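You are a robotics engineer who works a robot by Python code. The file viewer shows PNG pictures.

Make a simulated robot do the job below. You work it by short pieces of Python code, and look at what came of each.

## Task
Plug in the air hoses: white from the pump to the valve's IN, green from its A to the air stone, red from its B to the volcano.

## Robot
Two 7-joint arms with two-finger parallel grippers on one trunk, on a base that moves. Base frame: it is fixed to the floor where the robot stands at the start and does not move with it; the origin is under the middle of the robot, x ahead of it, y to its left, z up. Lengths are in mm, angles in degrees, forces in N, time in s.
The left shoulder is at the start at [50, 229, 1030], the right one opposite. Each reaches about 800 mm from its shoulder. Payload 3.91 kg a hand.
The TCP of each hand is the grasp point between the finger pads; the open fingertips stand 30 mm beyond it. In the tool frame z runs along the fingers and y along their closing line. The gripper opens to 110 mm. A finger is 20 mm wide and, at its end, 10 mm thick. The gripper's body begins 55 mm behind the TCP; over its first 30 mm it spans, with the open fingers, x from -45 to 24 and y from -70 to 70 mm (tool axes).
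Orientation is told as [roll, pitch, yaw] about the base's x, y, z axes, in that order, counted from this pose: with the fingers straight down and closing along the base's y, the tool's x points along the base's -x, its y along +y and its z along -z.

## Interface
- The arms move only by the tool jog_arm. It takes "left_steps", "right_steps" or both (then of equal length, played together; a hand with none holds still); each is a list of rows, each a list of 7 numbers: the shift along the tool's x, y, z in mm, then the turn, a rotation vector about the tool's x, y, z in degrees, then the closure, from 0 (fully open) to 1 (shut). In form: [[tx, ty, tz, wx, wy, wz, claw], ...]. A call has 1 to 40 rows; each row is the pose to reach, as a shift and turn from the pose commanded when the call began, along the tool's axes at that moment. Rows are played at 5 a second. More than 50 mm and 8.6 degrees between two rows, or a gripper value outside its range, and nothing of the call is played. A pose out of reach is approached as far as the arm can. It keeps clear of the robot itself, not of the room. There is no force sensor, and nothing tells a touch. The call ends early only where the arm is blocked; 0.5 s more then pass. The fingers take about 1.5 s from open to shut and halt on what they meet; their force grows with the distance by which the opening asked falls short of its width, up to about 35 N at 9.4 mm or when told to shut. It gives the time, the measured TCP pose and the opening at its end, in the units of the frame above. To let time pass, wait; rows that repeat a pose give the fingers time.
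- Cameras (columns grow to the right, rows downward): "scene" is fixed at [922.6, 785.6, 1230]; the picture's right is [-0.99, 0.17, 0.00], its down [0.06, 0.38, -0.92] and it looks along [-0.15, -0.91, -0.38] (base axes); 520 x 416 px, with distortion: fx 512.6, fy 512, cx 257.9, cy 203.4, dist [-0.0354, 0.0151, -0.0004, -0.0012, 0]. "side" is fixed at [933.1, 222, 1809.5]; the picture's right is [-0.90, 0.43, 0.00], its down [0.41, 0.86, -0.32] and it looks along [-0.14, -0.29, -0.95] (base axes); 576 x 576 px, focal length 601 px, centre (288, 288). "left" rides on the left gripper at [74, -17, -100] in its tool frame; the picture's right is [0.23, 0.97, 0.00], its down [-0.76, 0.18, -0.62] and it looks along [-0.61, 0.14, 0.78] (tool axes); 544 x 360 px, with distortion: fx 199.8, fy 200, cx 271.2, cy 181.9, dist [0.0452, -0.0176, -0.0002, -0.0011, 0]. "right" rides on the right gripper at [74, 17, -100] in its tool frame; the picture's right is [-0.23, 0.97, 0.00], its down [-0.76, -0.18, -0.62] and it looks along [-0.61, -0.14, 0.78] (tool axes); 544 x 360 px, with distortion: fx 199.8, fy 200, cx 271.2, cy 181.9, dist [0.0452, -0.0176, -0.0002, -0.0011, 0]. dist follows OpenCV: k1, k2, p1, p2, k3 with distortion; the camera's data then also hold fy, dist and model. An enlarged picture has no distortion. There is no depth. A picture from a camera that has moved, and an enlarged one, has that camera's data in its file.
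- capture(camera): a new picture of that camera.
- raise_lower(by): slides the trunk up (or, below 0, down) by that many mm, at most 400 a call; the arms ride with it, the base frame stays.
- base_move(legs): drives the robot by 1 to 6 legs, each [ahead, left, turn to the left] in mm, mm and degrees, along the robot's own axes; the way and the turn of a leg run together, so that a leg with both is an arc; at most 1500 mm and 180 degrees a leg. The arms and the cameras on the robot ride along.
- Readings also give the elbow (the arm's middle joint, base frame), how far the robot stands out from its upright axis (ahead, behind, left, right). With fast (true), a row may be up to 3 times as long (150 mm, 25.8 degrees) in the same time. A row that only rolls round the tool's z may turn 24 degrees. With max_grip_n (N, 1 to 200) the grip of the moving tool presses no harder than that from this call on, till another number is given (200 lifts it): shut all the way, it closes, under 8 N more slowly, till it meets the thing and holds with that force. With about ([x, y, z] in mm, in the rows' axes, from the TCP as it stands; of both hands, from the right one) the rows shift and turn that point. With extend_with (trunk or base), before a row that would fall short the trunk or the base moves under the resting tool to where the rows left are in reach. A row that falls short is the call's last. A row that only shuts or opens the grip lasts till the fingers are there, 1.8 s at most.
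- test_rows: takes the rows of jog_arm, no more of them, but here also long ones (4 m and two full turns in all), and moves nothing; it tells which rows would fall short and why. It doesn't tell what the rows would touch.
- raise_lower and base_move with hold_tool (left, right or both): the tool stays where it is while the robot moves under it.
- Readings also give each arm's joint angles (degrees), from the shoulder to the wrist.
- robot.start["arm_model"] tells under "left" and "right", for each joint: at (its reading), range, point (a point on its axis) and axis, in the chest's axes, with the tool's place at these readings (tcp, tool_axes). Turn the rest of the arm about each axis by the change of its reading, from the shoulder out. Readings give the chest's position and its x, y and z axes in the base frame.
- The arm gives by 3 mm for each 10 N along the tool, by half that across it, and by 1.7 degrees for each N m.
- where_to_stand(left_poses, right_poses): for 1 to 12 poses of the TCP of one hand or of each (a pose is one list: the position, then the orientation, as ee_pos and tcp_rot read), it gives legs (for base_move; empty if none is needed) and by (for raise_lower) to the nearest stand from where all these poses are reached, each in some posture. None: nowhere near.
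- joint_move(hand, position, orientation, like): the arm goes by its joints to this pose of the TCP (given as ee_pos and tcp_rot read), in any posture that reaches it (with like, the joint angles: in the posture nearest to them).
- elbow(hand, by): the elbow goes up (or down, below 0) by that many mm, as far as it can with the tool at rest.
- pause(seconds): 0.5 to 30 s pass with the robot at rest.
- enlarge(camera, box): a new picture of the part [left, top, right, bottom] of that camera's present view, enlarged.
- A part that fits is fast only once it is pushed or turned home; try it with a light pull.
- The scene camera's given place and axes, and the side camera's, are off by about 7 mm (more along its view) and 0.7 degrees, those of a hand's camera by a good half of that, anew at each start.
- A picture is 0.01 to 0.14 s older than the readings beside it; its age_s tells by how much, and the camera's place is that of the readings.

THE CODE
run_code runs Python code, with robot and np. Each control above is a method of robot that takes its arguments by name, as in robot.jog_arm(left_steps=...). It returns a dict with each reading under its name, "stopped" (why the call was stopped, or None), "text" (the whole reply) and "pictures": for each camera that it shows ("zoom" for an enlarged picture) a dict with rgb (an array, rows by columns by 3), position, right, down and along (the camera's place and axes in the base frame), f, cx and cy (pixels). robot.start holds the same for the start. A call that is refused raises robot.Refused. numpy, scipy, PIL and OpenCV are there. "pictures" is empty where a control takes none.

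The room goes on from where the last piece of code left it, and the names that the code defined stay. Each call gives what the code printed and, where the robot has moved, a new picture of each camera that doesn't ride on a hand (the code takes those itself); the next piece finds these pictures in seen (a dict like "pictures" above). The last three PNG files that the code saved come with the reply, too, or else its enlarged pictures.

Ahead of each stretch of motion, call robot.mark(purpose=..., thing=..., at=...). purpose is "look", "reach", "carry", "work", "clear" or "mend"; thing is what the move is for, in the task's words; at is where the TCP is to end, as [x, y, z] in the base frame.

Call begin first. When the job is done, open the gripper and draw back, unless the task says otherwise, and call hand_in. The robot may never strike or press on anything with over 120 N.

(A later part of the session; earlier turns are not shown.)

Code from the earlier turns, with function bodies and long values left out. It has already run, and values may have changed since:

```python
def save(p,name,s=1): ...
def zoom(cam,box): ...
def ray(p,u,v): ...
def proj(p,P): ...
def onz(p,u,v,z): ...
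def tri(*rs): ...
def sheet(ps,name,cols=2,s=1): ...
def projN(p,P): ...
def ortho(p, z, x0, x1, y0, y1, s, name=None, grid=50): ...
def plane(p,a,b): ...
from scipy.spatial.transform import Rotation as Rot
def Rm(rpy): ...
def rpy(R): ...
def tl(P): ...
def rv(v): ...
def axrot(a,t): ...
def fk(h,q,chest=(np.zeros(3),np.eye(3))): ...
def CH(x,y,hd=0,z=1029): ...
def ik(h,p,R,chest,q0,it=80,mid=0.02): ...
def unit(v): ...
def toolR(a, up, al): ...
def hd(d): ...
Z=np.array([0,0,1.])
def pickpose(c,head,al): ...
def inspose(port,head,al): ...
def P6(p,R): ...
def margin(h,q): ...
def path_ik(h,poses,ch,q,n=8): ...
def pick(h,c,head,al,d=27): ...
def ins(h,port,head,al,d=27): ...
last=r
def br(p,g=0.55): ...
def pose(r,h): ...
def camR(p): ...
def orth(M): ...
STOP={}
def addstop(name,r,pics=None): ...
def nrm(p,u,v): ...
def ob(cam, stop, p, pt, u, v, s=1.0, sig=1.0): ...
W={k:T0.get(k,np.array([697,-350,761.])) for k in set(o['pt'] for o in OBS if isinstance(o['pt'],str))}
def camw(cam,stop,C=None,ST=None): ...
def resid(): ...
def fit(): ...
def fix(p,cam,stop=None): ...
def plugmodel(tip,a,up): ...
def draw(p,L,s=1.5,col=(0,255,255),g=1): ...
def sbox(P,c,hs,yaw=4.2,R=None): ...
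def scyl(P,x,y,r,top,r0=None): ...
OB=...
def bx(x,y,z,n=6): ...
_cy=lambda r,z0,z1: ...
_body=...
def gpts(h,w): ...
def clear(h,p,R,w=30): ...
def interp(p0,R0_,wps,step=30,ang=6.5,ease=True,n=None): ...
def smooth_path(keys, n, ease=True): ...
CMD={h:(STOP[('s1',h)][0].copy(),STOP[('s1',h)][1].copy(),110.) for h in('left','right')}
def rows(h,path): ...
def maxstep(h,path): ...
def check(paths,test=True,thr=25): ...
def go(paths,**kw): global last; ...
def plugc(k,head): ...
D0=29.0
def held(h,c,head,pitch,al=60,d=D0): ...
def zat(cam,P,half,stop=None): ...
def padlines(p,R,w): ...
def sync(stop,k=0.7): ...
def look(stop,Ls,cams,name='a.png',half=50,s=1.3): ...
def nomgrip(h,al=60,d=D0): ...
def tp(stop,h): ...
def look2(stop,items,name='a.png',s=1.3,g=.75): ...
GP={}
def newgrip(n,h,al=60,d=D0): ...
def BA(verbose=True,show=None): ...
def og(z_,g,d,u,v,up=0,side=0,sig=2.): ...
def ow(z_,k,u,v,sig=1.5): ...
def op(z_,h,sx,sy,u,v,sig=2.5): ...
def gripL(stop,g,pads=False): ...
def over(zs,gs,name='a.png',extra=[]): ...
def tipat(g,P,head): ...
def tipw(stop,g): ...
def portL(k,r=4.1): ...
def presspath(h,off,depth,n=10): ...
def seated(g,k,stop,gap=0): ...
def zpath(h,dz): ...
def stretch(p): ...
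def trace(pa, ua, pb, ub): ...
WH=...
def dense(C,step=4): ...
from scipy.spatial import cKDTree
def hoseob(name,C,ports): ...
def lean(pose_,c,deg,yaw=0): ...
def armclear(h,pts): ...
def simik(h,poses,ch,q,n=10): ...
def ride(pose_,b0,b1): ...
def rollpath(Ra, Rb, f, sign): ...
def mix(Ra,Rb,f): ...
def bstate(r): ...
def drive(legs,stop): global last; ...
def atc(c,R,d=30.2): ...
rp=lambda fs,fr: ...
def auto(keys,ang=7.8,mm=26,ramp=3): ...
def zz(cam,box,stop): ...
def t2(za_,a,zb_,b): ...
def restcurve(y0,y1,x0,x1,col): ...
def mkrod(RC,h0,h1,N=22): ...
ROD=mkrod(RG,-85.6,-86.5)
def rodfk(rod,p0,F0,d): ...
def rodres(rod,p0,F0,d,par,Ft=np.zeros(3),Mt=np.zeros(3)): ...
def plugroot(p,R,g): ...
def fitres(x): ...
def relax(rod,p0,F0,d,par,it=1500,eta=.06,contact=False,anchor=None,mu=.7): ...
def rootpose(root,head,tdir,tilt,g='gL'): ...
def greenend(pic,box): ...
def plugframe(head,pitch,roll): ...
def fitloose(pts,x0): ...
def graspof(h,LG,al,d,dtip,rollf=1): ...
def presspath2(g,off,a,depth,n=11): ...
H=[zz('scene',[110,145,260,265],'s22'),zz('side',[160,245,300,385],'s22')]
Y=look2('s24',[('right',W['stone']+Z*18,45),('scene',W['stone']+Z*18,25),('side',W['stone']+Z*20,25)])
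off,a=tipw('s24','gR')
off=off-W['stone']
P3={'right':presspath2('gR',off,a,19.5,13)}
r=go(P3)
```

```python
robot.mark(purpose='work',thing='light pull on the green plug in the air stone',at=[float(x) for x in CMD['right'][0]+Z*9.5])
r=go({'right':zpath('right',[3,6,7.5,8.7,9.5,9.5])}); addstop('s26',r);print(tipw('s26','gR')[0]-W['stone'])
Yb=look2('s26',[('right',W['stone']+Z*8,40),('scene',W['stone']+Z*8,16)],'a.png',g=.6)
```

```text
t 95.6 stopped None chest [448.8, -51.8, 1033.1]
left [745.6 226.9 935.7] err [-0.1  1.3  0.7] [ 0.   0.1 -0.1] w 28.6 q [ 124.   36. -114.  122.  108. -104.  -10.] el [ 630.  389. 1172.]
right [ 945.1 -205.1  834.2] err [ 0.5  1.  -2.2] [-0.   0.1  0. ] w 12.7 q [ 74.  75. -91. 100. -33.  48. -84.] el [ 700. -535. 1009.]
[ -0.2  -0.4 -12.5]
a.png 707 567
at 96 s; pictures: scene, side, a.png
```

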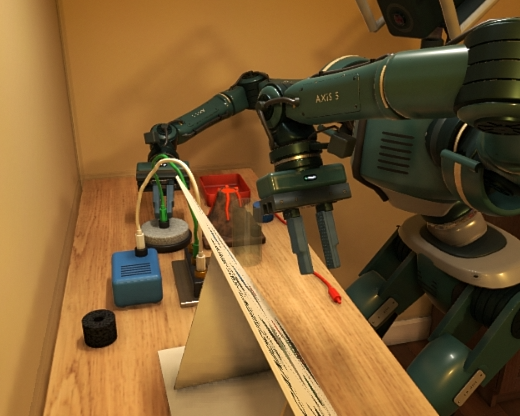

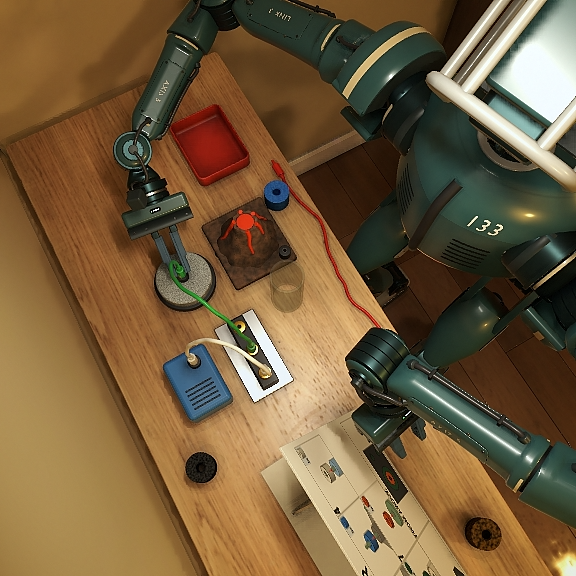

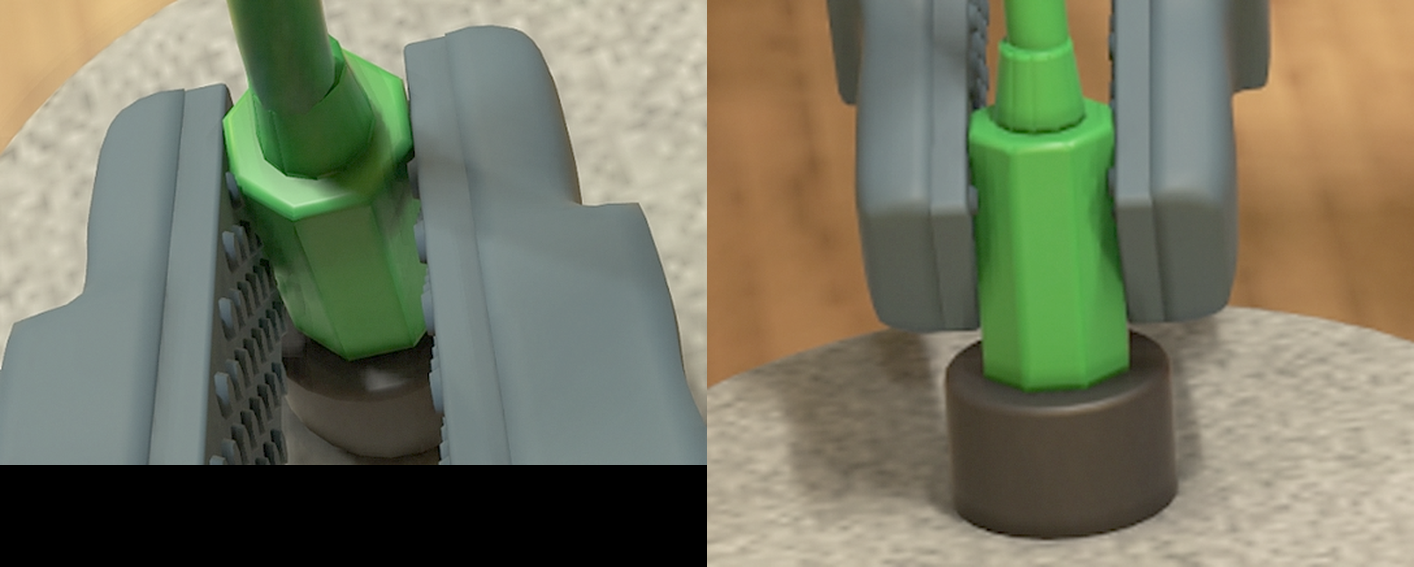

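```python
GH=trace(H[0],[(249,285),(238,210),(212,140),(202,100),(212,62),(242,50),(280,70),(315,115),(345,175),(375,275),(402,360),(405,440)],H[1],[(801-707,110),(775-707,88),(764-707,120),(775-707,170),(820-707,225),(900-707,275),(980-707,340),(1050-707,385),(1110-707,445),(1160-707,485),(1166-707,505)])
print(GH)
hoseob('green',np.vstack([W['stone']+Z*27,GH,W['v2']+Z*27]),['v2','stone'])
for HB in(-43,-45,-47,-49,-51):
    print(HB,{k:round(float(v),1) for k,v in clear('left',*held('left',W['v1']+Z*13,HB+180,90),14).items() if v<25})
for HV in(0,15,30):
    print(HV,{k:round(float(v),1) for k,v in clear('right',*held('right',W['volc']+Z*13,HV+180,90),14).items() if v<35})
crL=plugc('rL',93.6);crR=plugc('rR',-86.4)
GRD={'left':pick('left',crL,93.6,60,D0),'right':pick('right',crR,-86.4,60,D0)}
for h in GRD: print(h,{k:round(float(v),1) for k,v in clear(h,*GRD[h],26).items() if v<30})
bN=bstate(last);bR=(220,-110,0)
chD=CH(*bR,1031)
q=simik('left',[ride(CMD['left'][:2],bN,bR),GRD['left'],held('left',[720,60,950],110,60),held('left',W['v1']+Z*13,133,90)],chD,last['left_joint angles'])
p,R,w=CMD['right'];Rend=ride(GRD['right'],bR,bN)[1];endR=(np.array([925,-300,905.]),mix(R,Rend,.55))
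q=simik('right',[ride(endR,bN,bR),GRD['right'],held('right',[705,-250,950],-105,60),held('right',W['volc']+Z*13,-160,90)],chD,last['right_joint angles'])
G7=auto({'right':[(0,p,R,28),(.4,p-R[:,2]*50,R,28),(1,*endR,26)]},mm=22);G7['right'].insert(0,(p,R,28));check(G7,thr=40)
for f in np.linspace(0,1,7):
    b=tuple(np.array(bN)+f*(np.array(bR)-bN));print(round(f,2),[{k:round(float(v)) for k,v in clear(h,*ride(ps,bN,b),28).items() if v<45} for h,ps in(('left',CMD['left'][:2]),('right',endR))])
```

```text
[[ 946.  -195.   835.3]
 [ 946.5 -110.   901.8]
 [ 956.  -154.   916.3]
 [ 957.8 -126.8  942.2]
 [ 952.1  -97.8  966.3]
 [ 940.3  -75.3  977.2]
 [ 926.9  -48.8  977.2]
 [ 915.4  -33.7  964.6]
 [ 906.3  -20.8  946.1]
 [ 897.7  -11.8  911. ]
 [ 889.6   -5.   880.2]
 [ 889.1  -19.   841.5]]
-43 {'f:valve': 3.7, 'f:green': -2.2, 'f:plug_v2': -0.2, 'b:tube': 9.6, 'b:white': 8.7, 'b:plug_v3': 14.1, 'b:green': 24.1}
-45 {'f:valve': 3.7, 'f:green': -1.9, 'f:plug_v2': -1.4, 'b:tube': 12.4, 'b:white': 5.7, 'b:plug_v3': 11.8, 'b:green': 23.1}
-47 {'f:valve': 3.7, 'f:green': -2.0, 'f:plug_v2': -2.7, 'b:tube': 15.0, 'b:white': 2.8, 'b:plug_v3': 9.9, 'b:green': 22.0}
-49 {'f:valve': 3.7, 'f:green': -1.3, 'f:plug_v2': -3.8, 'b:tube': 17.7, 'b:white': 0.4, 'b:plug_v3': 8.6, 'b:green': 20.9}
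-51 {'f:valve': 3.7, 'f:white': 24.1, 'f:plug_v3': 23.6, 'f:green': -1.6, 'f:plug_v2': -4.5, 'b:tube': 20.3, 'b:white': -2.5, 'b:plug_v3': 7.8, 'b:green': 19.9}
0 {'f:tube': 32.5, 'f:volcano': 4.0}
15 {'f:tube': 33.7, 'f:volcano': 4.0}
30 {'f:volcano': 4.0, 'b:blue': 34.4}
left {'f:table': 1.1}
right {'f:table': 1.1, 'f:blue': 0.9, 'f:tray': 27.2}
left [ 126.   35. -116.  122.  109. -102.  -10.] 0.0 [ 488.  283. 1180.] {} {}
left [  99.   24. -116.   97.   88.  -96.  -15.] 0.0 [ 559.  228. 1069.] {} {'f:table': 1}
left [ 95.  53. -78.  98. 108. -79. -23.] 0.0 [ 469.  357. 1054.] {} {}
left [ 63.  31. -64.  77.  76. -36. -13.] 0.0 [520. 262. 914.] {} {'f:valve': 4, 'f:green': -1, 'f:plug_v2': -6, 'b:tube': 15, 'b:white': 3, 'b:plug_v3': 10}
right [ 89.  76. -78. 110. -80.  91. -52.] 0.0 [ 365. -635. 1034.] {'fore:wallR': 10, 'upper:wallR': -4} {}
right [  99.   26. -115.   94.  -97.   95.  -26.] 0.0 [ 555. -458. 1065.] {} {'f:table': 1, 'f:blue': 1}
right [101.  51. -85. 100. -68.  75. -25.] 0.0 [ 475. -569. 1072.] {} {}
right [  65.   37.  -84.  117. -164.   64.   73.] 19.8 [ 506. -509.  921.] {} {'f:volcano': 4}
right 13 step [21.3  7.5] {'f:stone': (6.3, 0), 'f:green': (9.7, 0), 'f:plug_stone': (6.3, 1)}
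every row is in reach
0.0 [{}, {}]
0.17 [{}, {}]
0.33 [{}, {}]
0.5 [{}, {}]
0.67 [{}, {}]
0.83 [{}, {}]
1.0 [{}, {}]
at 96 s; pictures: scene, side
```

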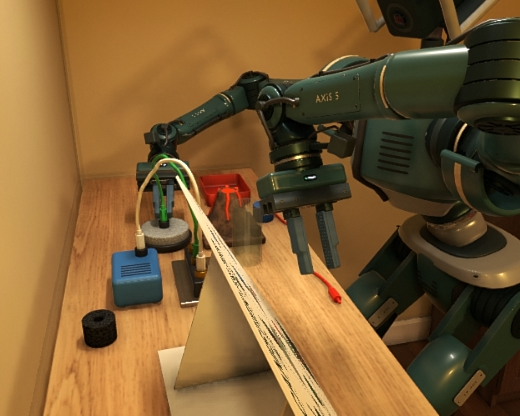

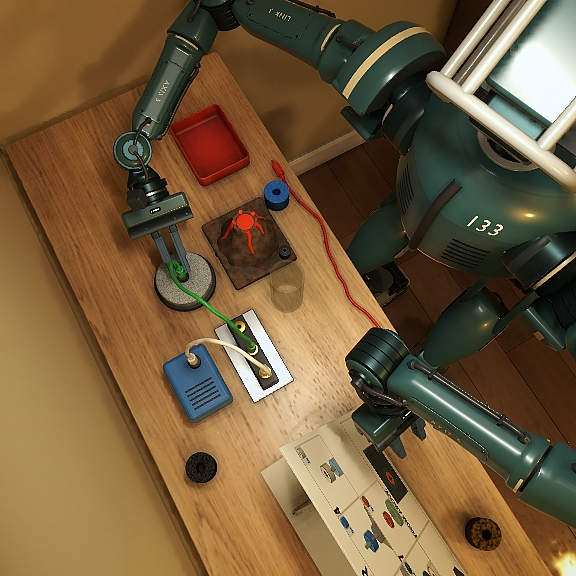

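```python
for HB in(72,80,88):
    print('R',HB,{k:round(float(v),1) for k,v in clear('right',*held('right',W['v1']+Z*13,HB+180,90),14).items() if v<35})
for HV in(-25,0,20):
    print('L',HV,{k:round(float(v),1) for k,v in clear('left',*held('left',W['volc']+Z*13,HV+180,90),14).items() if v<35})
RRd=restcurve(60,-299,655,705,'r');RODR=mkrod(RRd,-86.4,-86.4);print(RODR['l'][0]*22,np.degrees(RODR['k']))
def hoseframe(c,head,pitch,start):
    Rp=plugframe(head,pitch,0);a,u=Rp[:,0],Rp[:,1]
    if start: return np.array(c)-a*21,np.column_stack([-a,np.cross(u,-a),u])
    return np.array(c)+a*25,np.column_stack([a,np.cross(u,a),u])
def solve2(rod,A,B,x,par):
    def f(x):
        r_,P,F=rodres(rod,*A,x[:69].reshape(-1,3),par,x[69:72]*1e-4,x[72:75]*1e-2)
        return np.r_[r_.ravel()*100,P[-1]-B[0],100*Rot.from_matrix(F[-1]@B[1].T).as_rotvec()]
    for it in range(12):
        f0=f(x)
        if abs(f0).max()<1e-2: break
        J=np.stack([(f(x+1e-6*e)-f0)/1e-6 for e in np.eye(75)],1);dx=-np.linalg.lstsq(J,f0,rcond=None)[0];x=x+dx*min(1,.25/abs(dx[:69]).max())
    return x,rodfk(rod,*A,x[:69].reshape(-1,3))[0],abs(f(x)).max()
def simcarry(KL,KR,par,n=7,rod=RODR):
    # keys: (x,y,z,head,pitch)
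    KL,KR=np.array(KL,float),np.array(KR,float);x=np.zeros(75);x[:69]=np.outer(np.cos(np.linspace(0,np.pi,23))**2*2-.4,[0,.06,0]).ravel();out=[]
    for i in range(len(KL)-1):
        for s in np.linspace(0,1,n+1)[(i>0):]:
            l=KL[i]+s*(KL[i+1]-KL[i]);r_=KR[i]+s*(KR[i+1]-KR[i])
            x,P,e=solve2(rod,hoseframe(l[:3],l[3],l[4],1),hoseframe(r_[:3],r_[3],r_[4],0),x,par);out.append((l,r_,P,e))
    return out
def report(out,every=7):
    for l,r_,P,e in out[::every]:
        D=dense(P[:-1]);d={k:round(float(fn(D).min()-3)) for k,fn in OB.items() if fn(D).min()<35 and k not in('valve',)}
        for h,k in(('left',l),('right',r_)):
            p,R=held(h,k[:3],k[3],k[4]);d[h]=round(cKDTree(p+_body[h]@R.T).query(D)[0].min()-3)
        print(round(e,2),'top',P[np.argmax(P[:,2])].round(0),d)
par=(3.2e-7,6e-5,1.09)
vB=W['v1']+Z*13;vV=W['volc']+Z*13
o1=simcarry([[690,30,950,110,60],[760,20,940,135,90],[*vB,139,90]],[[705,-260,950,-100,60],[740,-190,920,-140,90],[*vV,-160,90]],par);report(o1);print(o1[-1][2][::2].round(0).T)
o2=simcarry([[690,30,950,110,60],[700,-50,940,160,90],[740,-130,900,185,90],[*vV,190,90]],[[705,-260,950,-90,60],[820,-250,950,-95,90],[885,-130,910,-97,90],[*vB,-97,90]],par);report(o2);print(o2[-1][2][::2].round(0).T)
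```

```text
R 72 {'f:valve': 3.7, 'f:green': 24.3, 'f:plug_v2': 28.0, 'b:tube': 7.9, 'b:volcano': 10.8, 'b:green': 19.1}
R 80 {'f:valve': 3.7, 'f:green': 25.8, 'f:plug_v2': 30.0, 'b:tube': 18.6, 'b:volcano': 19.7, 'b:green': 10.0, 'b:plug_stone': 29.9}
R 88 {'f:valve': 3.7, 'f:green': 26.7, 'f:plug_v2': 31.2, 'b:tube': 29.5, 'b:volcano': 18.7, 'b:green': 0.3, 'b:plug_stone': 28.5}
L -25 {'f:tube': 28.1, 'f:volcano': 4.0, 'b:tube': 34.8}
L 0 {'f:tube': 32.5, 'f:volcano': 4.0}
L 20 {'f:tube': 34.4, 'f:volcano': 4.0}
430.54153982954966 [ -0.4   6.2  11.    4.4 -12.9 -19.9   9.3  -4.1  -1.8   0.4 -10.7  -1.7   8.4  19.6   9.4  -1.6  -6.1 -12.4 -77.2  13.2 144.1  -4.4 -72.9]
354.06 top [ 580. -259. 1095.] {'left': 48, 'right': 39}
162.01 top [ 755. -171.  995.] {'left': 52, 'right': 78}
0.01 top [ 854. -106.  881.] {'tube': 6, 'volcano': 32, 'green': 28, 'left': 50, 'right': 71}
[[ 892.  873.  854.  859.  894.  904.  874.  835.  802.  773.  756.  759.]
 [ -52.  -74. -106. -142. -151. -118.  -95.  -97. -117. -138. -114. -153.]
 [ 845.  870.  881.  871.  869.  880.  878.  874.  870.  855.  829.  827.]]
132.8 top [ 643. -223. 1095.] {'left': 66, 'right': 35}
87.65 top [ 757. -245. 1043.] {'left': 69, 'right': 23}
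218.34 top [ 841. -142.  953.] {'volcano': 26, 'left': 65, 'right': 45}
103.14 top [ 878. -116.  873.] {'tube': 15, 'volcano': 31, 'left': 71, 'right': -2}
[[ 759.  788.  821.  815.  799.  831.  869.  882.  864.  895.  895.  928.]
 [-153. -145. -127. -130. -126. -118. -122. -153. -130. -108.  -92. -107.]
 [ 827.  850.  840.  808.  836.  856.  856.  858.  871.  870.  835.  826.]]
at 96 s; pictures: none, as the robot has not moved
```

```python
RODS=dict(l=ROD['l'].copy(),k=np.zeros(23),N=23)
def simcarry(KL,KR,par,n=7,rod=RODS):
    KL,KR=np.array(KL,float),np.array(KR,float);x=np.zeros(75);A=hoseframe(KL[0,:3],*KL[0,3:],1)
    x[:69]=np.tile([0,np.radians(KL[0,4]+KR[0,4])/23,0],23);out=[]
    for i in range(len(KL)-1):
        for s in np.linspace(0,1,n+1)[(i>0):]:
            l=KL[i]+s*(KL[i+1]-KL[i]);r_=KR[i]+s*(KR[i+1]-KR[i])
            for _ in range(3):
                x,P,e=solve2(rod,hoseframe(l[:3],l[3],l[4],1),hoseframe(r_[:3],r_[3],r_[4],0),x,par)
                if e<.05: break
            out.append((l,r_,P,e))
    return out
ow_=simcarry([[700,130,975,95,70],[740,130,975,122,75],[*(W['v3']+Z*13),160,90]],[[725,-180,975,-85,70],[760,-180,975,-97,75],[*(W['pump']+Z*13),-125,90]],par);print(ow_[-1][3]);print(ow_[-1][2][::2].round(0).T);print(WH[::-1].round(0).T)
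o1=simcarry([[680,35,950,94,70],[760,20,940,135,90],[*vB,139,90]],[[700,-270,950,-86,70],[740,-190,920,-140,90],[*vV,-160,90]],par);report(o1);print(o1[-1][2][::2].round(0).T)
o2=simcarry([[680,35,950,94,70],[700,-50,940,160,90],[740,-130,900,185,90],[*vV,190,90]],[[700,-270,950,-86,70],[820,-250,950,-95,90],[885,-130,910,-97,90],[*vB,-100,90]],par);report(o2);print(o2[-1][2][::2].round(0).T)
```

```text
1.104123271034041e-05
[[ 885.  883.  882.  885.  896.  915.  940.  963.  978.  984.  985.  984.]
 [  37.   42.   47.   49.   42.   27.    5.  -14.  -26.  -30.  -28.  -26.]
 [ 845.  879.  912.  945.  976.  998. 1003.  989.  961.  928.  895.  861.]]
[[887. 887. 888. 891. 899. 911. 927. 942. 953. 966. 980. 985. 985.]
 [ 35.  49.  62.  61.  50.  34.  13.  -1. -10. -20. -24. -24. -26.]
 [845. 890. 943. 967. 987. 998. 997. 989. 976. 953. 926. 892. 861.]]
0.01 top [ 690. -118. 1066.] {'left': 63, 'right': 63}
0.0 top [ 751.  -76. 1080.] {'left': 61, 'right': 60}
0.01 top [ 833. -100.  977.] {'green': 28, 'left': 54, 'right': 58}
[[ 892.  891.  886.  875.  857.  833.  808.  787.  772.  764.  760.  759.]
 [ -52.  -52.  -55.  -64.  -79. -100. -122. -140. -151. -155. -154. -153.]
 [ 845.  879.  912.  942.  966.  977.  973.  955.  927.  894.  861.  827.]]
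0.01 top [ 690. -118. 1066.] {'left': 63, 'right': 63}
0.0 top [ 758. -147. 1086.] {'left': 62, 'right': 63}
0.01 top [ 806. -127. 1072.] {'left': 56, 'right': 54}
0.0 top [828. -93. 978.] {'volcano': 31, 'green': 28, 'left': 56, 'right': 41}
[[ 759.  758.  757.  762.  776.  799.  828.  856.  877.  888.  892.  892.]
 [-153. -150. -144. -135. -123. -108.  -93.  -78.  -67.  -59.  -54.  -52.]
 [ 827.  861.  894.  926.  954.  973.  978.  966.  942.  912.  879.  845.]]
at 96 s; pictures: none, as the robot has not moved
```

```python
GH2=np.vstack([W['stone']+Z*27,W['stone']+Z*35,[951,-172,880],GH[2:-1],W['v2']+Z*35,W['v2']+Z*27]);hoseob('green',GH2,['v2','stone'])
GRD['right']=pick('right',crR,-82.4,60,D0);print({k:round(float(v),1) for k,v in clear('right',*GRD['right'],24).items() if v<30})
bR=(285,-65,0);chD=CH(*bR,1031);HB,HV=80,-12
q=simik('left',[ride(CMD['left'][:2],bN,bR),GRD['left'],held('left',[680,35,940],105,60),held('left',[705,-50,935],150,90),held('left',vV,HV+180,90)],chD,last['left_joint angles'])
p,R,w=CMD['right'];Rend=ride(GRD['right'],bR,bN)[1];endR=(np.array([915,-285,915.]),mix(R,Rend,.6))
q=simik('right',[ride(endR,bN,bR),GRD['right'],held('right',[715,-265,940],-88,55),held('right',[830,-210,945],-98,88),held('right',vB,HB-180,90)],chD,last['right_joint angles'])
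G7=auto({'right':[(0,p,R,28),(.4,p-R[:,2]*50,R,28),(1,*endR,24)]},mm=22);G7['right'].insert(0,(p,R,28));check(G7,thr=40)
for f in np.linspace(0,1,7):
    b=tuple(np.array(bN)+f*(np.array(bR)-bN));print(round(f,2),[{k:round(float(v)) for k,v in clear(h,*ride(ps,bN,b),28).items() if v<45} for h,ps in(('left',CMD['left'][:2]),('right',endR))])
print(ride(endR,bN,bR)[0],ride(CMD['left'][:2],bN,bR)[0])
```

```text
{'f:table': 1.1, 'f:blue': 0.2, 'f:tray': 28.8}
left [ 126.   35. -116.  122.  109. -102.  -10.] 0.0 [ 553.  328. 1180.] {} {}
left [ 101.   18. -117.  107.   94.  -95.   -0.] 0.0 [ 631.  243. 1082.] {} {'f:table': 1}
left [ 97.  55. -78. 122. 106. -73.  -6.] 0.0 [ 528.  406. 1058.] {} {}
left [ 84.  38. -81. 142.  34. -80.  75.] 0.0 [ 591.  339. 1007.] {} {}
left [ 62.   7. -88. 110.   3. -92.  83.] 0.0 [610. 184. 887.] {} {'f:volcano': 4}
right [ 94.  74. -81. 113. -82.  94. -49.] 0.0 [ 441. -586. 1041.] {'upper:wallR': 39} {}
right [ 100.   39. -116.  115. -103.   96.  -22.] 0.0 [ 585. -476. 1065.] {} {'f:table': 1, 'f:blue': 1}
right [103.  60. -87. 105. -62.  85. -45.] 0.0 [ 500. -554. 1071.] {} {}
right [ 82.  52. -73.  84. -49.  65. -58.] 0.0 [ 539. -527. 1009.] {} {}
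right [ 70.  25. -72.  65. -61.  51. -61.] 0.0 [ 609. -406.  938.] {'fore:volcano': 33} {'f:valve': 4, 'b:tube': 19, 'b:volcano': 20}
right 14 step [20.4  7.4] {'f:stone': (6.3, 0), 'f:green': (10.4, 1), 'f:plug_stone': (6.3, 1)}
every row is in reach
0.0 [{}, {}]
0.17 [{}, {}]
0.33 [{}, {}]
0.5 [{}, {}]
0.67 [{}, {}]
0.83 [{}, {}]
1.0 [{}, {}]
[ 692.8 -389.7  915. ] [633.  144.9 935. ]
at 96 s; pictures: scene, side
```

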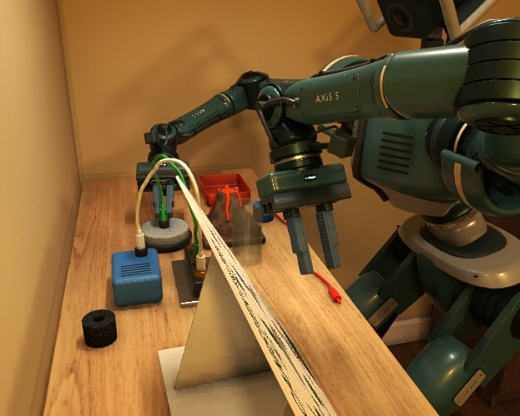

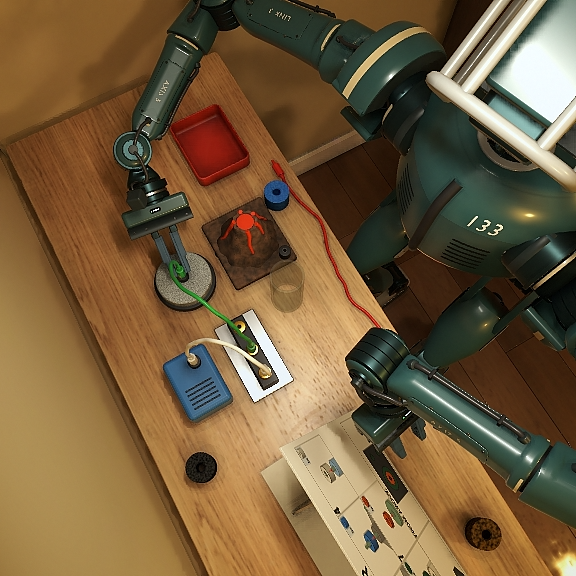

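```python
bR=(248,-62,0)
robot.mark(purpose='clear',thing='green hose',at=[float(x) for x in endR[0]])
r=go(G7)
dlt=axrot(Z,-np.radians((bN[2]+bR[2])/2))@np.array([bR[0]-bN[0],bR[1]-bN[1],0]);print(dlt)
robot.mark(purpose='reach',thing='red hose',at=[float(x) for x in ride(endR,bN,bR)[0]])
r=drive([[float(dlt[0]),float(dlt[1]),-bN[2]]],'s27')
Y=look2('s27',[('scene',W['stone']+Z*15,22),('scene',W['pump']+Z*15,22),('side',crR,30),('side',crL,30)])
def upright(k,head): return plugmodel(W[k]-Z*12,-Z,-hd(head))
Lx=upright('stone',88)+upright('pump',55)+plugmodel(crR+hd(-86.4)*25,hd(-86.4),Z)+plugmodel(crL+hd(93.6)*25,hd(93.6),Z)
sheet([draw(fix(z_,z_['cam']),Lx,z_['s'],g=.75) for z_ in Y],'a.png')
```

```text
t 99.1 stopped None chest [447.6, -52.3, 1032.0]
left [745.2 226.7 935.7] err [-0.5  1.1  0.7] [ 0.   0.1 -0.1] w 28.6 q [ 125.   36. -114.  122.  108. -104.  -10.] el [ 630.  391. 1173.]
right [ 914.2 -285.5  915.7] err [-0.8 -0.5  0.7] [ 0.  -0.2 -0.1] w 24.0 q [100.  74. -87. 113. -81.  92. -49.] el [ 707. -530. 1050.]
[-200.8   10.8    0. ]
None 101.0 [250.5, -61.0, -0.1] (250.7, -61.6, -0.08021403891183722) [250.7, -61.6, 1030.7] [array([601. , 147.4, 935.3]), array([ 659.1, -386. ,  914.9])]
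a.png 707 707
a.png 707 707
at 101 s; pictures: scene, side, a.png
```

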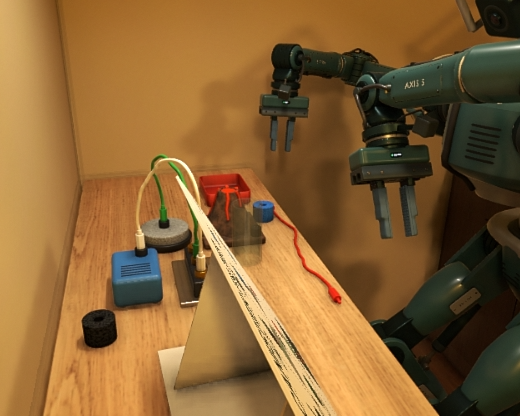

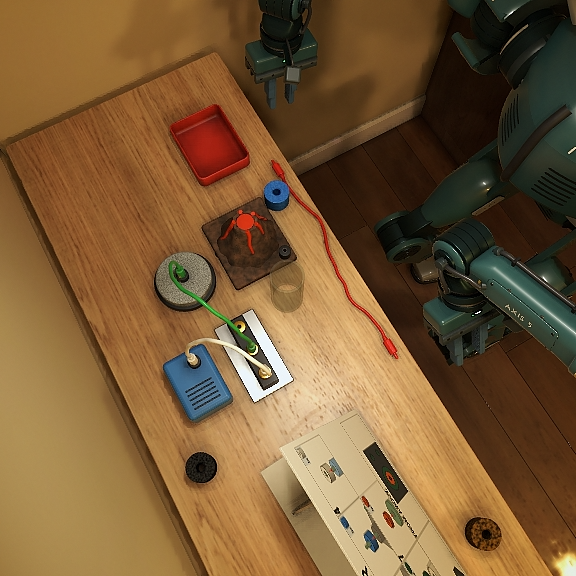

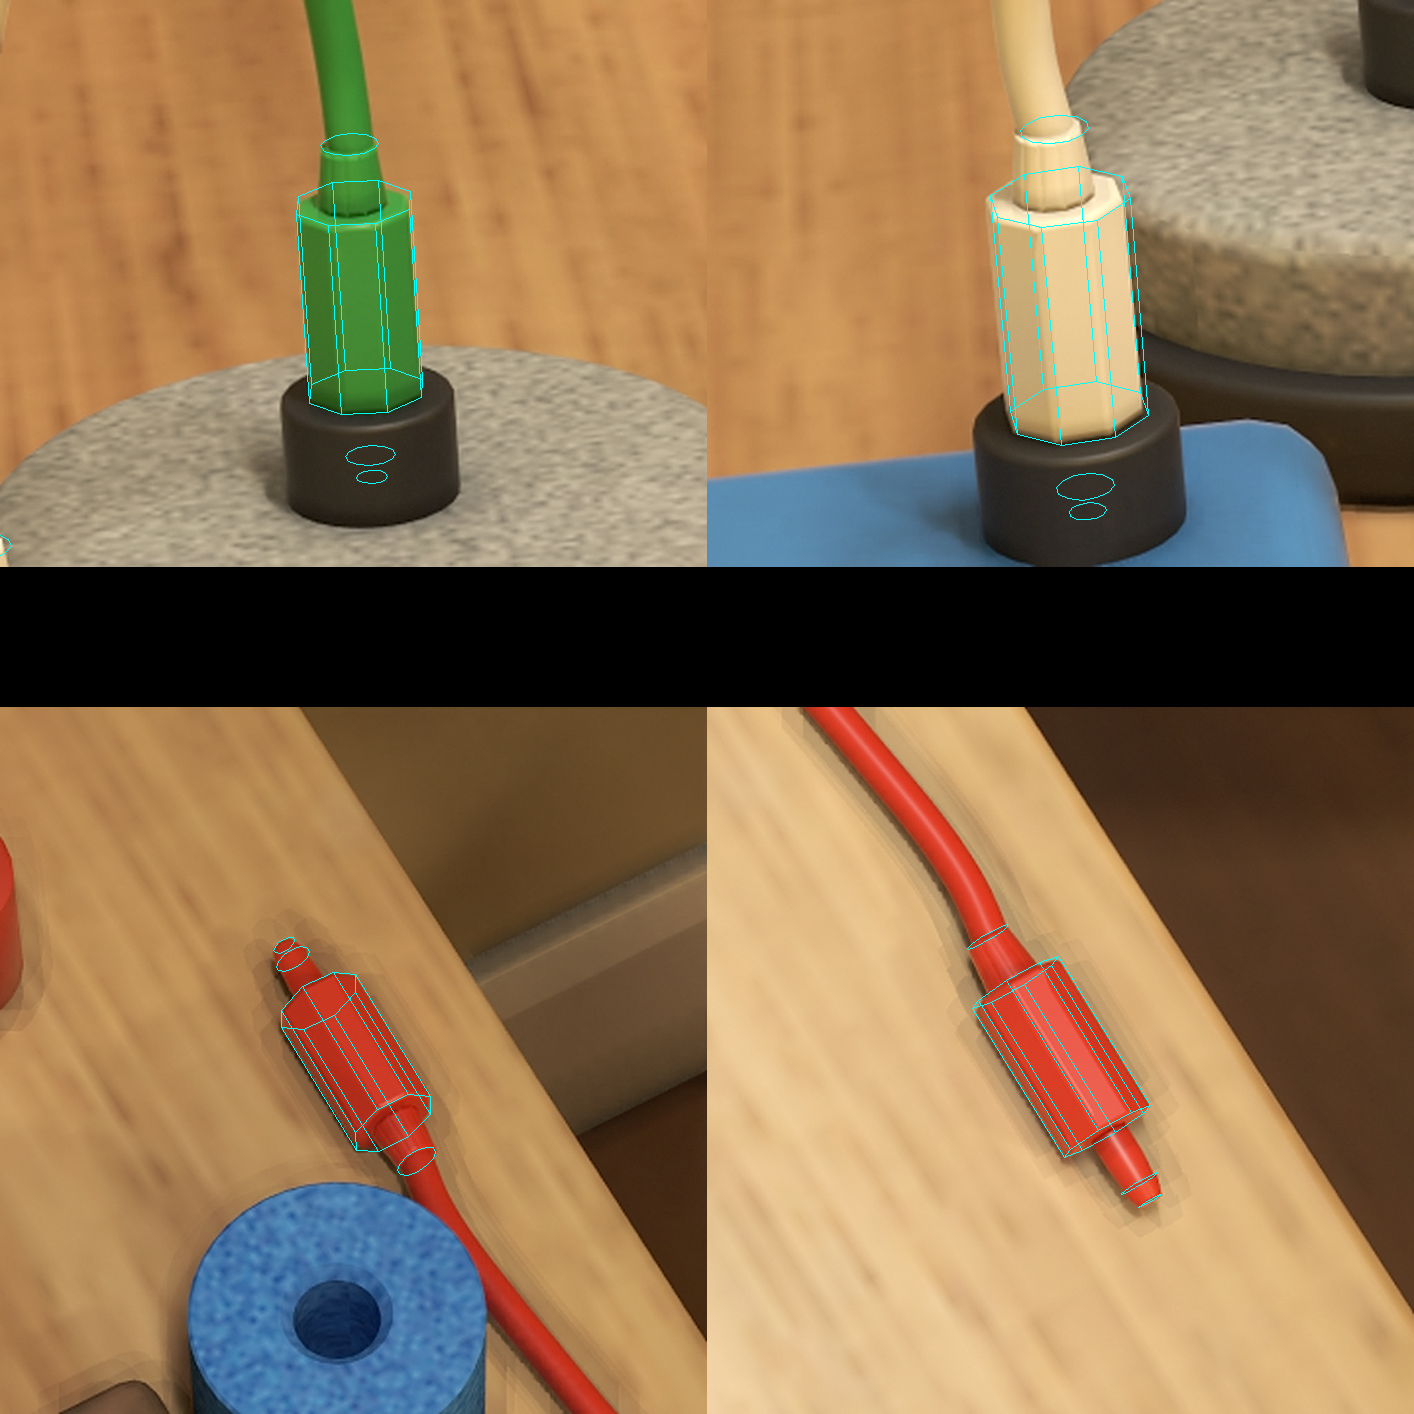

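```python
crL=plugc('rL',93.6);crR=plugc('rR',-86.4)
ALR=62
GRD={'left':pick('left',crL,93.6,60,D0),'right':pick('right',crR+hd(-86.4)*0.7,-86.4,ALR,28.8)}
for h in GRD: print(h,{k:round(float(v),1) for k,v in clear(h,*GRD[h],24).items() if v<30})
K={}
for h in GRD:
    p,R=GRD[h];pre=p+Z*35;mid=(CMD[h][0]+pre)/2+Z*15
    K[h]=[(0,*CMD[h]),(.55,mid,mix(CMD[h][1],R,.65),CMD[h][2]),(1,pre,R,CMD[h][2])]
A2=auto(K,mm=20);check(A2,thr=30)
robot.mark(purpose='reach',thing='red hose plugs',at=[float(x) for x in GRD['right'][0]])
r=go(A2); addstop('s28',r)
Ls={h:(c+Z*18,plugmodel(c+hd(ps)*25,hd(ps),Z)+padlines(*STOP[('s28',h)])) for h,c,ps in(('left',crL,93.6),('right',crR,-86.4))}
Z3=look('s28',Ls,{'left':['left','scene'],'right':['right','scene']},half=65)
```

```text
left {'f:table': 1.1}
right {'f:table': 1.2, 'f:blue': 1.7, 'f:tray': 26.9}
left 11 step [18.8  0.1] {}
right 11 step [15.8  6. ] {'f:blue': (20.3, 10), 'f:tray': (28.6, 10)}
hands gap 98 10
every row is in reach
t 104.2 stopped None chest [249.5, -61.6, 1029.6]
left [664.4  67.6 826.2] err [-0.4  0.1  0.5] [ 0.  -0.1 -0.1] w 28.6 q [ 108.   16. -118.  101.   99.  -95.   -8.] el [ 591.  236. 1113.]
right [ 694.4 -308.5  826.9] err [ 0.2 -0.4  0.9] [0.2 0.2 0. ] w 24.0 q [  97.   41. -105.  107. -101.  103.  -29.] el [ 543. -477. 1053.]
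a.png 707 567
at 104 s; pictures: scene, side, a.png
```

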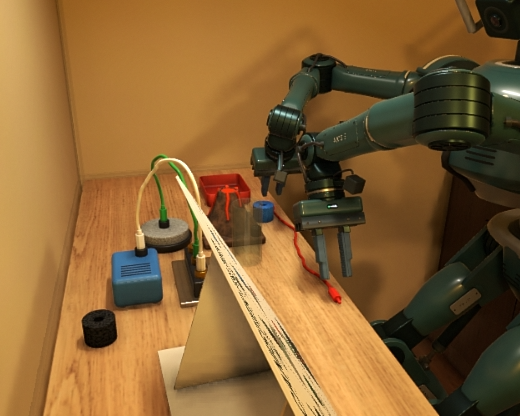

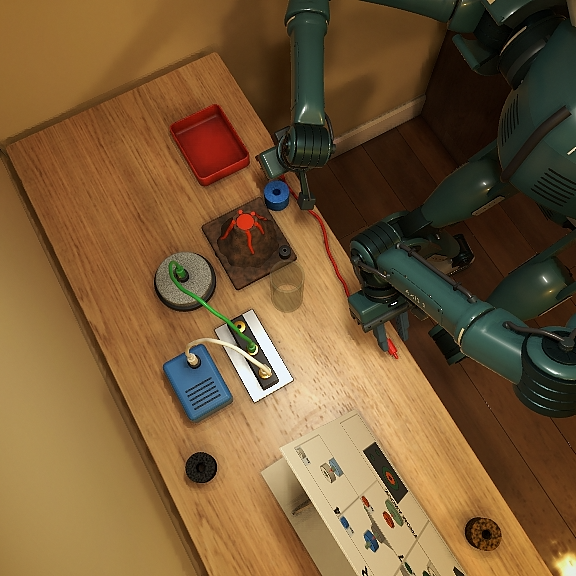

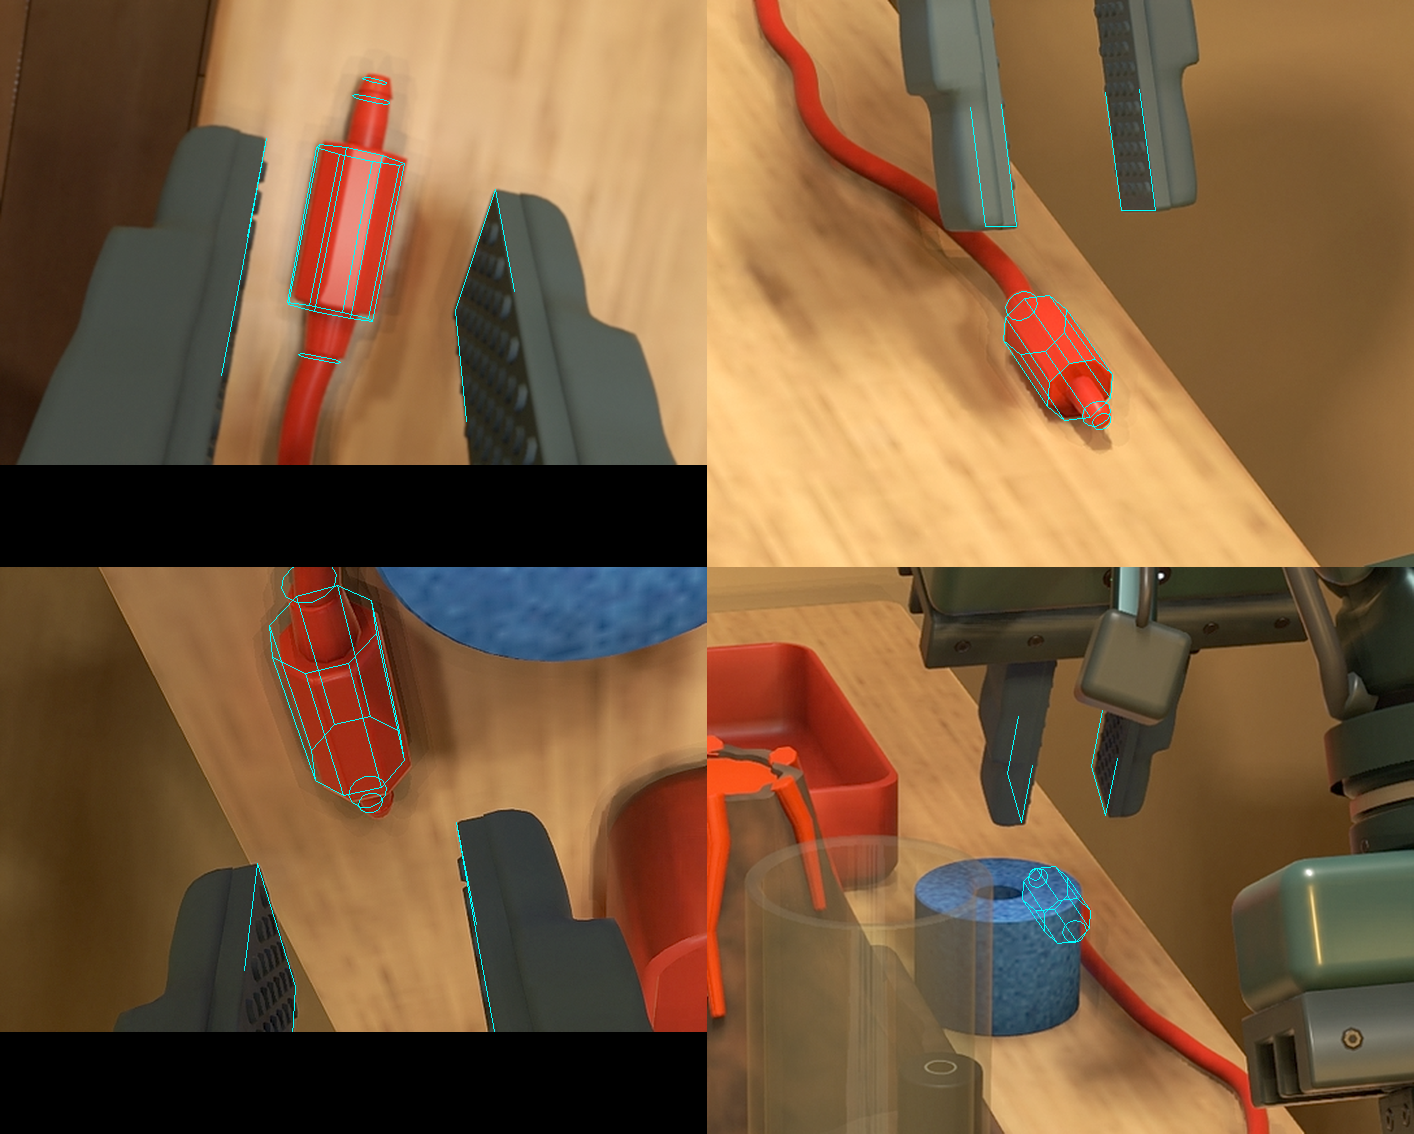

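```python
sync('s28',.5)
GRD['right']=(GRD['right'][0]+[0.5,-0.3,0],GRD['right'][1])
wd={'left':28,'right':24}
B={h:smooth_path([(0,*CMD[h]),(1,*GRD[h],CMD[h][2])],6)+[(*GRD[h],CMD[h][2]),(*GRD[h],0)] for h in GRD}
r=go(B); addstop('s29',r)
newgrip('rL','left');newgrip('rR','right',ALR,28.8);GP['rR']=('right',GP['rR'][1]-GP['rR'][2][:,0]*0.4,GP['rR'][2])
Y=look2('s29',[('left',gripL('s29','rL')[0],55),('right',gripL('s29','rR')[0],45),('scene',crL,25),('side',np.array([724,-267,790]),40)]);over(Y,['rL','rR'])
HB,HV=81,-12
hovB=tipat('rR',W['v1']+Z*7,HB);hovV=tipat('rL',W['volc']+Z*7,HV)
kl=[[664,76,805,93.6,3],[668,50,880,98,30],[688,5,925,122,72],[715,-85,895,155,90],[752,-144,858,167,90]]
kr=[[693,-321,805,-86.4,3],[700,-292,890,-86,30],[765,-250,950,-92,72],[868,-160,935,-99,90],[890,-68,878,-99,90]]
ts=[.1,.3,.52,.72,.9]
C3=auto({'left':[(0,*CMD['left'])]+[(t,*held('left',k[:3],k[3],k[4]),0) for t,k in zip(ts,kl)]+[(1,*hovV,0)],
         'right':[(0,*CMD['right'])]+[(t,*held('right',k[:3],k[3],k[4],ALR),0) for t,k in zip(ts,kr)]+[(1,*hovB,0)]},mm=24,ang=6.5)
check(C3,thr=30)
o2=simcarry(kl[1:]+[[*vV,168,90]],kr[1:]+[[*vB,-99,90]],par,n=5);report(o2,3)
```

```text
sync left [-0.3  0.  -0.1]
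sync right [ 0.2 -0.6  1. ]
t 106.4 stopped None chest [249.3, -61.7, 1031.8]
left [664.7  69.  790.8] err [-0.1  1.5  0.1] [-0. -0.  0.] w 12.7 q [ 104.   15. -121.  100.   96.  -92.   -7.] el [ 597.  227. 1094.]
right [ 697.4 -307.9  791. ] err [ 2.7  0.5 -0. ] [ 0.1 -0.3 -0. ] w 12.6 q [  93.   40. -107.  105. -105.  100.  -28.] el [ 551. -473. 1038.]
a.png 707 707
a.png 707 707
left 29 step [22.4  6.9] {'f:table': (8.2, 0), 'f:tube': (24.5, 24), 'f:volcano': (23.0, 28)}
right 29 step [25.   6.6] {'f:table': (8.1, 0), 'f:valve': (22.1, 28), 'f:blue': (5.8, 0), 'f:tray': (29.8, 0), 'b:tube': (25.1, 28), 'b:volcano': (26.8, 28), 'b:green': (19.8, 28)}
hands gap 65 28
every row is in reach
50.68 top [ 696. -251.  903.] {'left': 69, 'right': 70}
246.92 top [ 607. -121. 1041.] {'left': 40, 'right': 154}
202.4 top [ 692.  -91. 1089.] {'left': 41, 'right': 152}
181.02 top [721. -87. 960.] {'left': 71, 'right': 99}
156.38 top [730. -88. 927.] {'tube': -25, 'left': 52, 'right': 122}
353.55 top [ 916. -164.  888.] {'tube': 27, 'volcano': 16, 'green': 30, 'left': 71, 'right': 10}
188.95 top [ 715. -117.  868.] {'tube': -23, 'left': 16, 'right': 56}
at 106 s; pictures: scene, side, a.png
```

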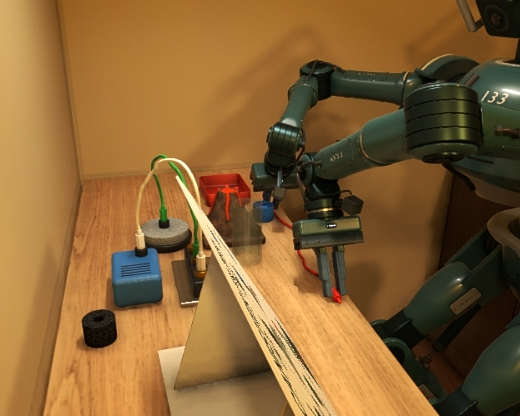

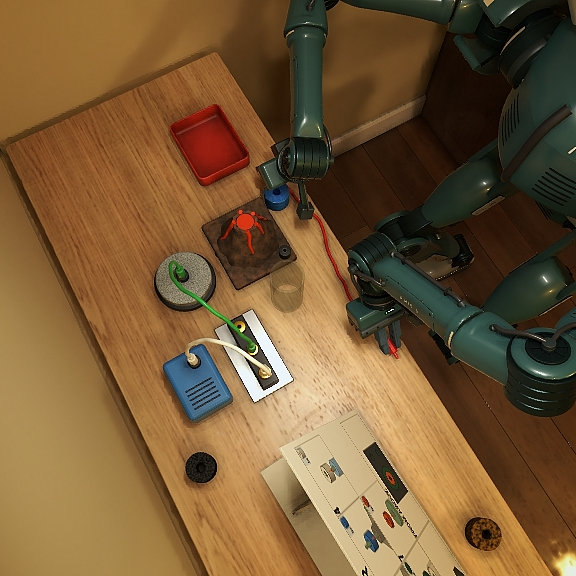

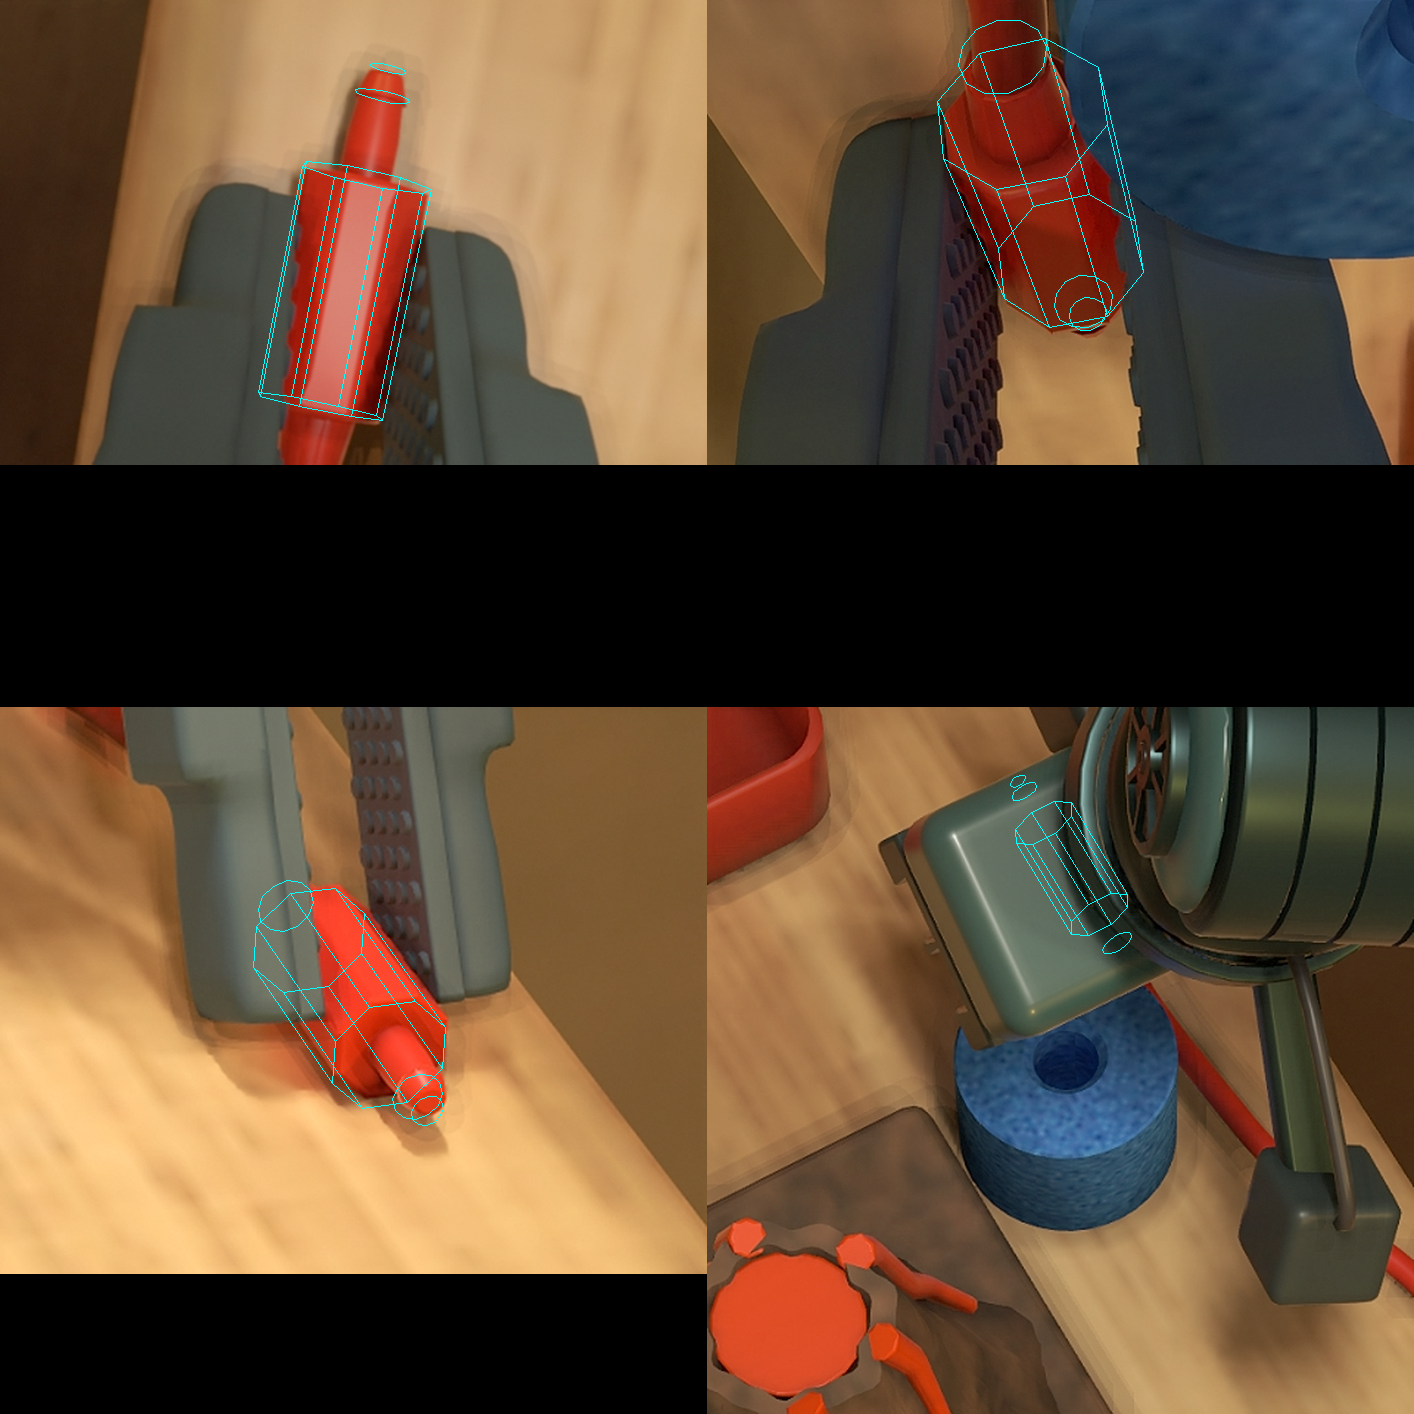

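```python
o2=simcarry([[680,20,930,94,72]]+kl[2:]+[[*vV,168,90]],[[700,-265,950,-86,72]]+kr[2:]+[[*vB,-99,90]],par,n=4);report(o2,2)
ok=all(o[3]<.1 for o in o2[4:]) and min(OB['tube'](dense(o[2])).min() for o in o2[4:])>25
C3=auto({'left':[(0,*CMD['left'])]+[(t,*held('left',k[:3],k[3],k[4]),0) for t,k in zip(ts[:4],kl)],
         'right':[(0,*CMD['right'])]+[(t,*held('right',k[:3],k[3],k[4],ALR),0) for t,k in zip(ts[:4],kr)]},mm=24,ang=6.5)
check(C3,thr=30,test=False);print(ok)
if ok:
    robot.mark(purpose='carry',thing='red hose',at=[float(x) for x in hovB[0]])
    r=go(C3); addstop('s30',r)
    cl_,cr_=gripL('s30','rL')[0],gripL('s30','rR')[0]
    Y=look2('s30',[('left',cl_,55),('right',cr_,45),('scene',cl_,25),('scene',cr_,25)])
    Yb=look2('s30',[('side',cl_,25),('side',cr_,25)],'b.png')
```

```text
0.0 top [ 691. -134. 1067.] {'left': 62, 'right': 63}
0.01 top [ 718. -131. 1072.] {'left': 60, 'right': 62}
0.0 top [ 745. -126. 1073.] {'left': 60, 'right': 62}
0.0 top [ 774. -116. 1082.] {'left': 57, 'right': 60}
0.0 top [ 791. -115. 1076.] {'left': 57, 'right': 59}
0.0 top [ 806. -105. 1058.] {'left': 51, 'right': 56}
0.0 top [ 823.  -96. 1033.] {'left': 52, 'right': 46}
0.0 top [ 825.  -94. 1005.] {'left': 52, 'right': 44}
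0.0 top [828. -91. 978.] {'volcano': 31, 'left': 52, 'right': 42}
left 23 step [22.2  6.6] {'f:table': (7.7, 0)}
right 23 step [23.8  6.4] {'f:table': (7.6, 0), 'f:blue': (5.5, 0), 'f:tray': (29.8, 0)}
hands gap 98 0
True
t 112.1 stopped None chest [249.4, -61.7, 1031.4]
left [691.5 -74.2 909.2] err [-0.7  0.2 -0.3] [ 0.1 -0.2  0. ] w 12.6 q [ 93.  27. -98. 129.  27. -75.  90.] el [ 588.  289. 1041.]
right [ 865.  -184.8  950. ] err [1.  0.5 1.4] [-0.1 -0.3 -0. ] w 12.6 q [ 82.  36. -74.  62. -47.  65. -66.] el [ 562. -458. 1000.]
a.png 707 567
b.png 707 707
at 112 s; pictures: scene, side, a.png, b.png
```

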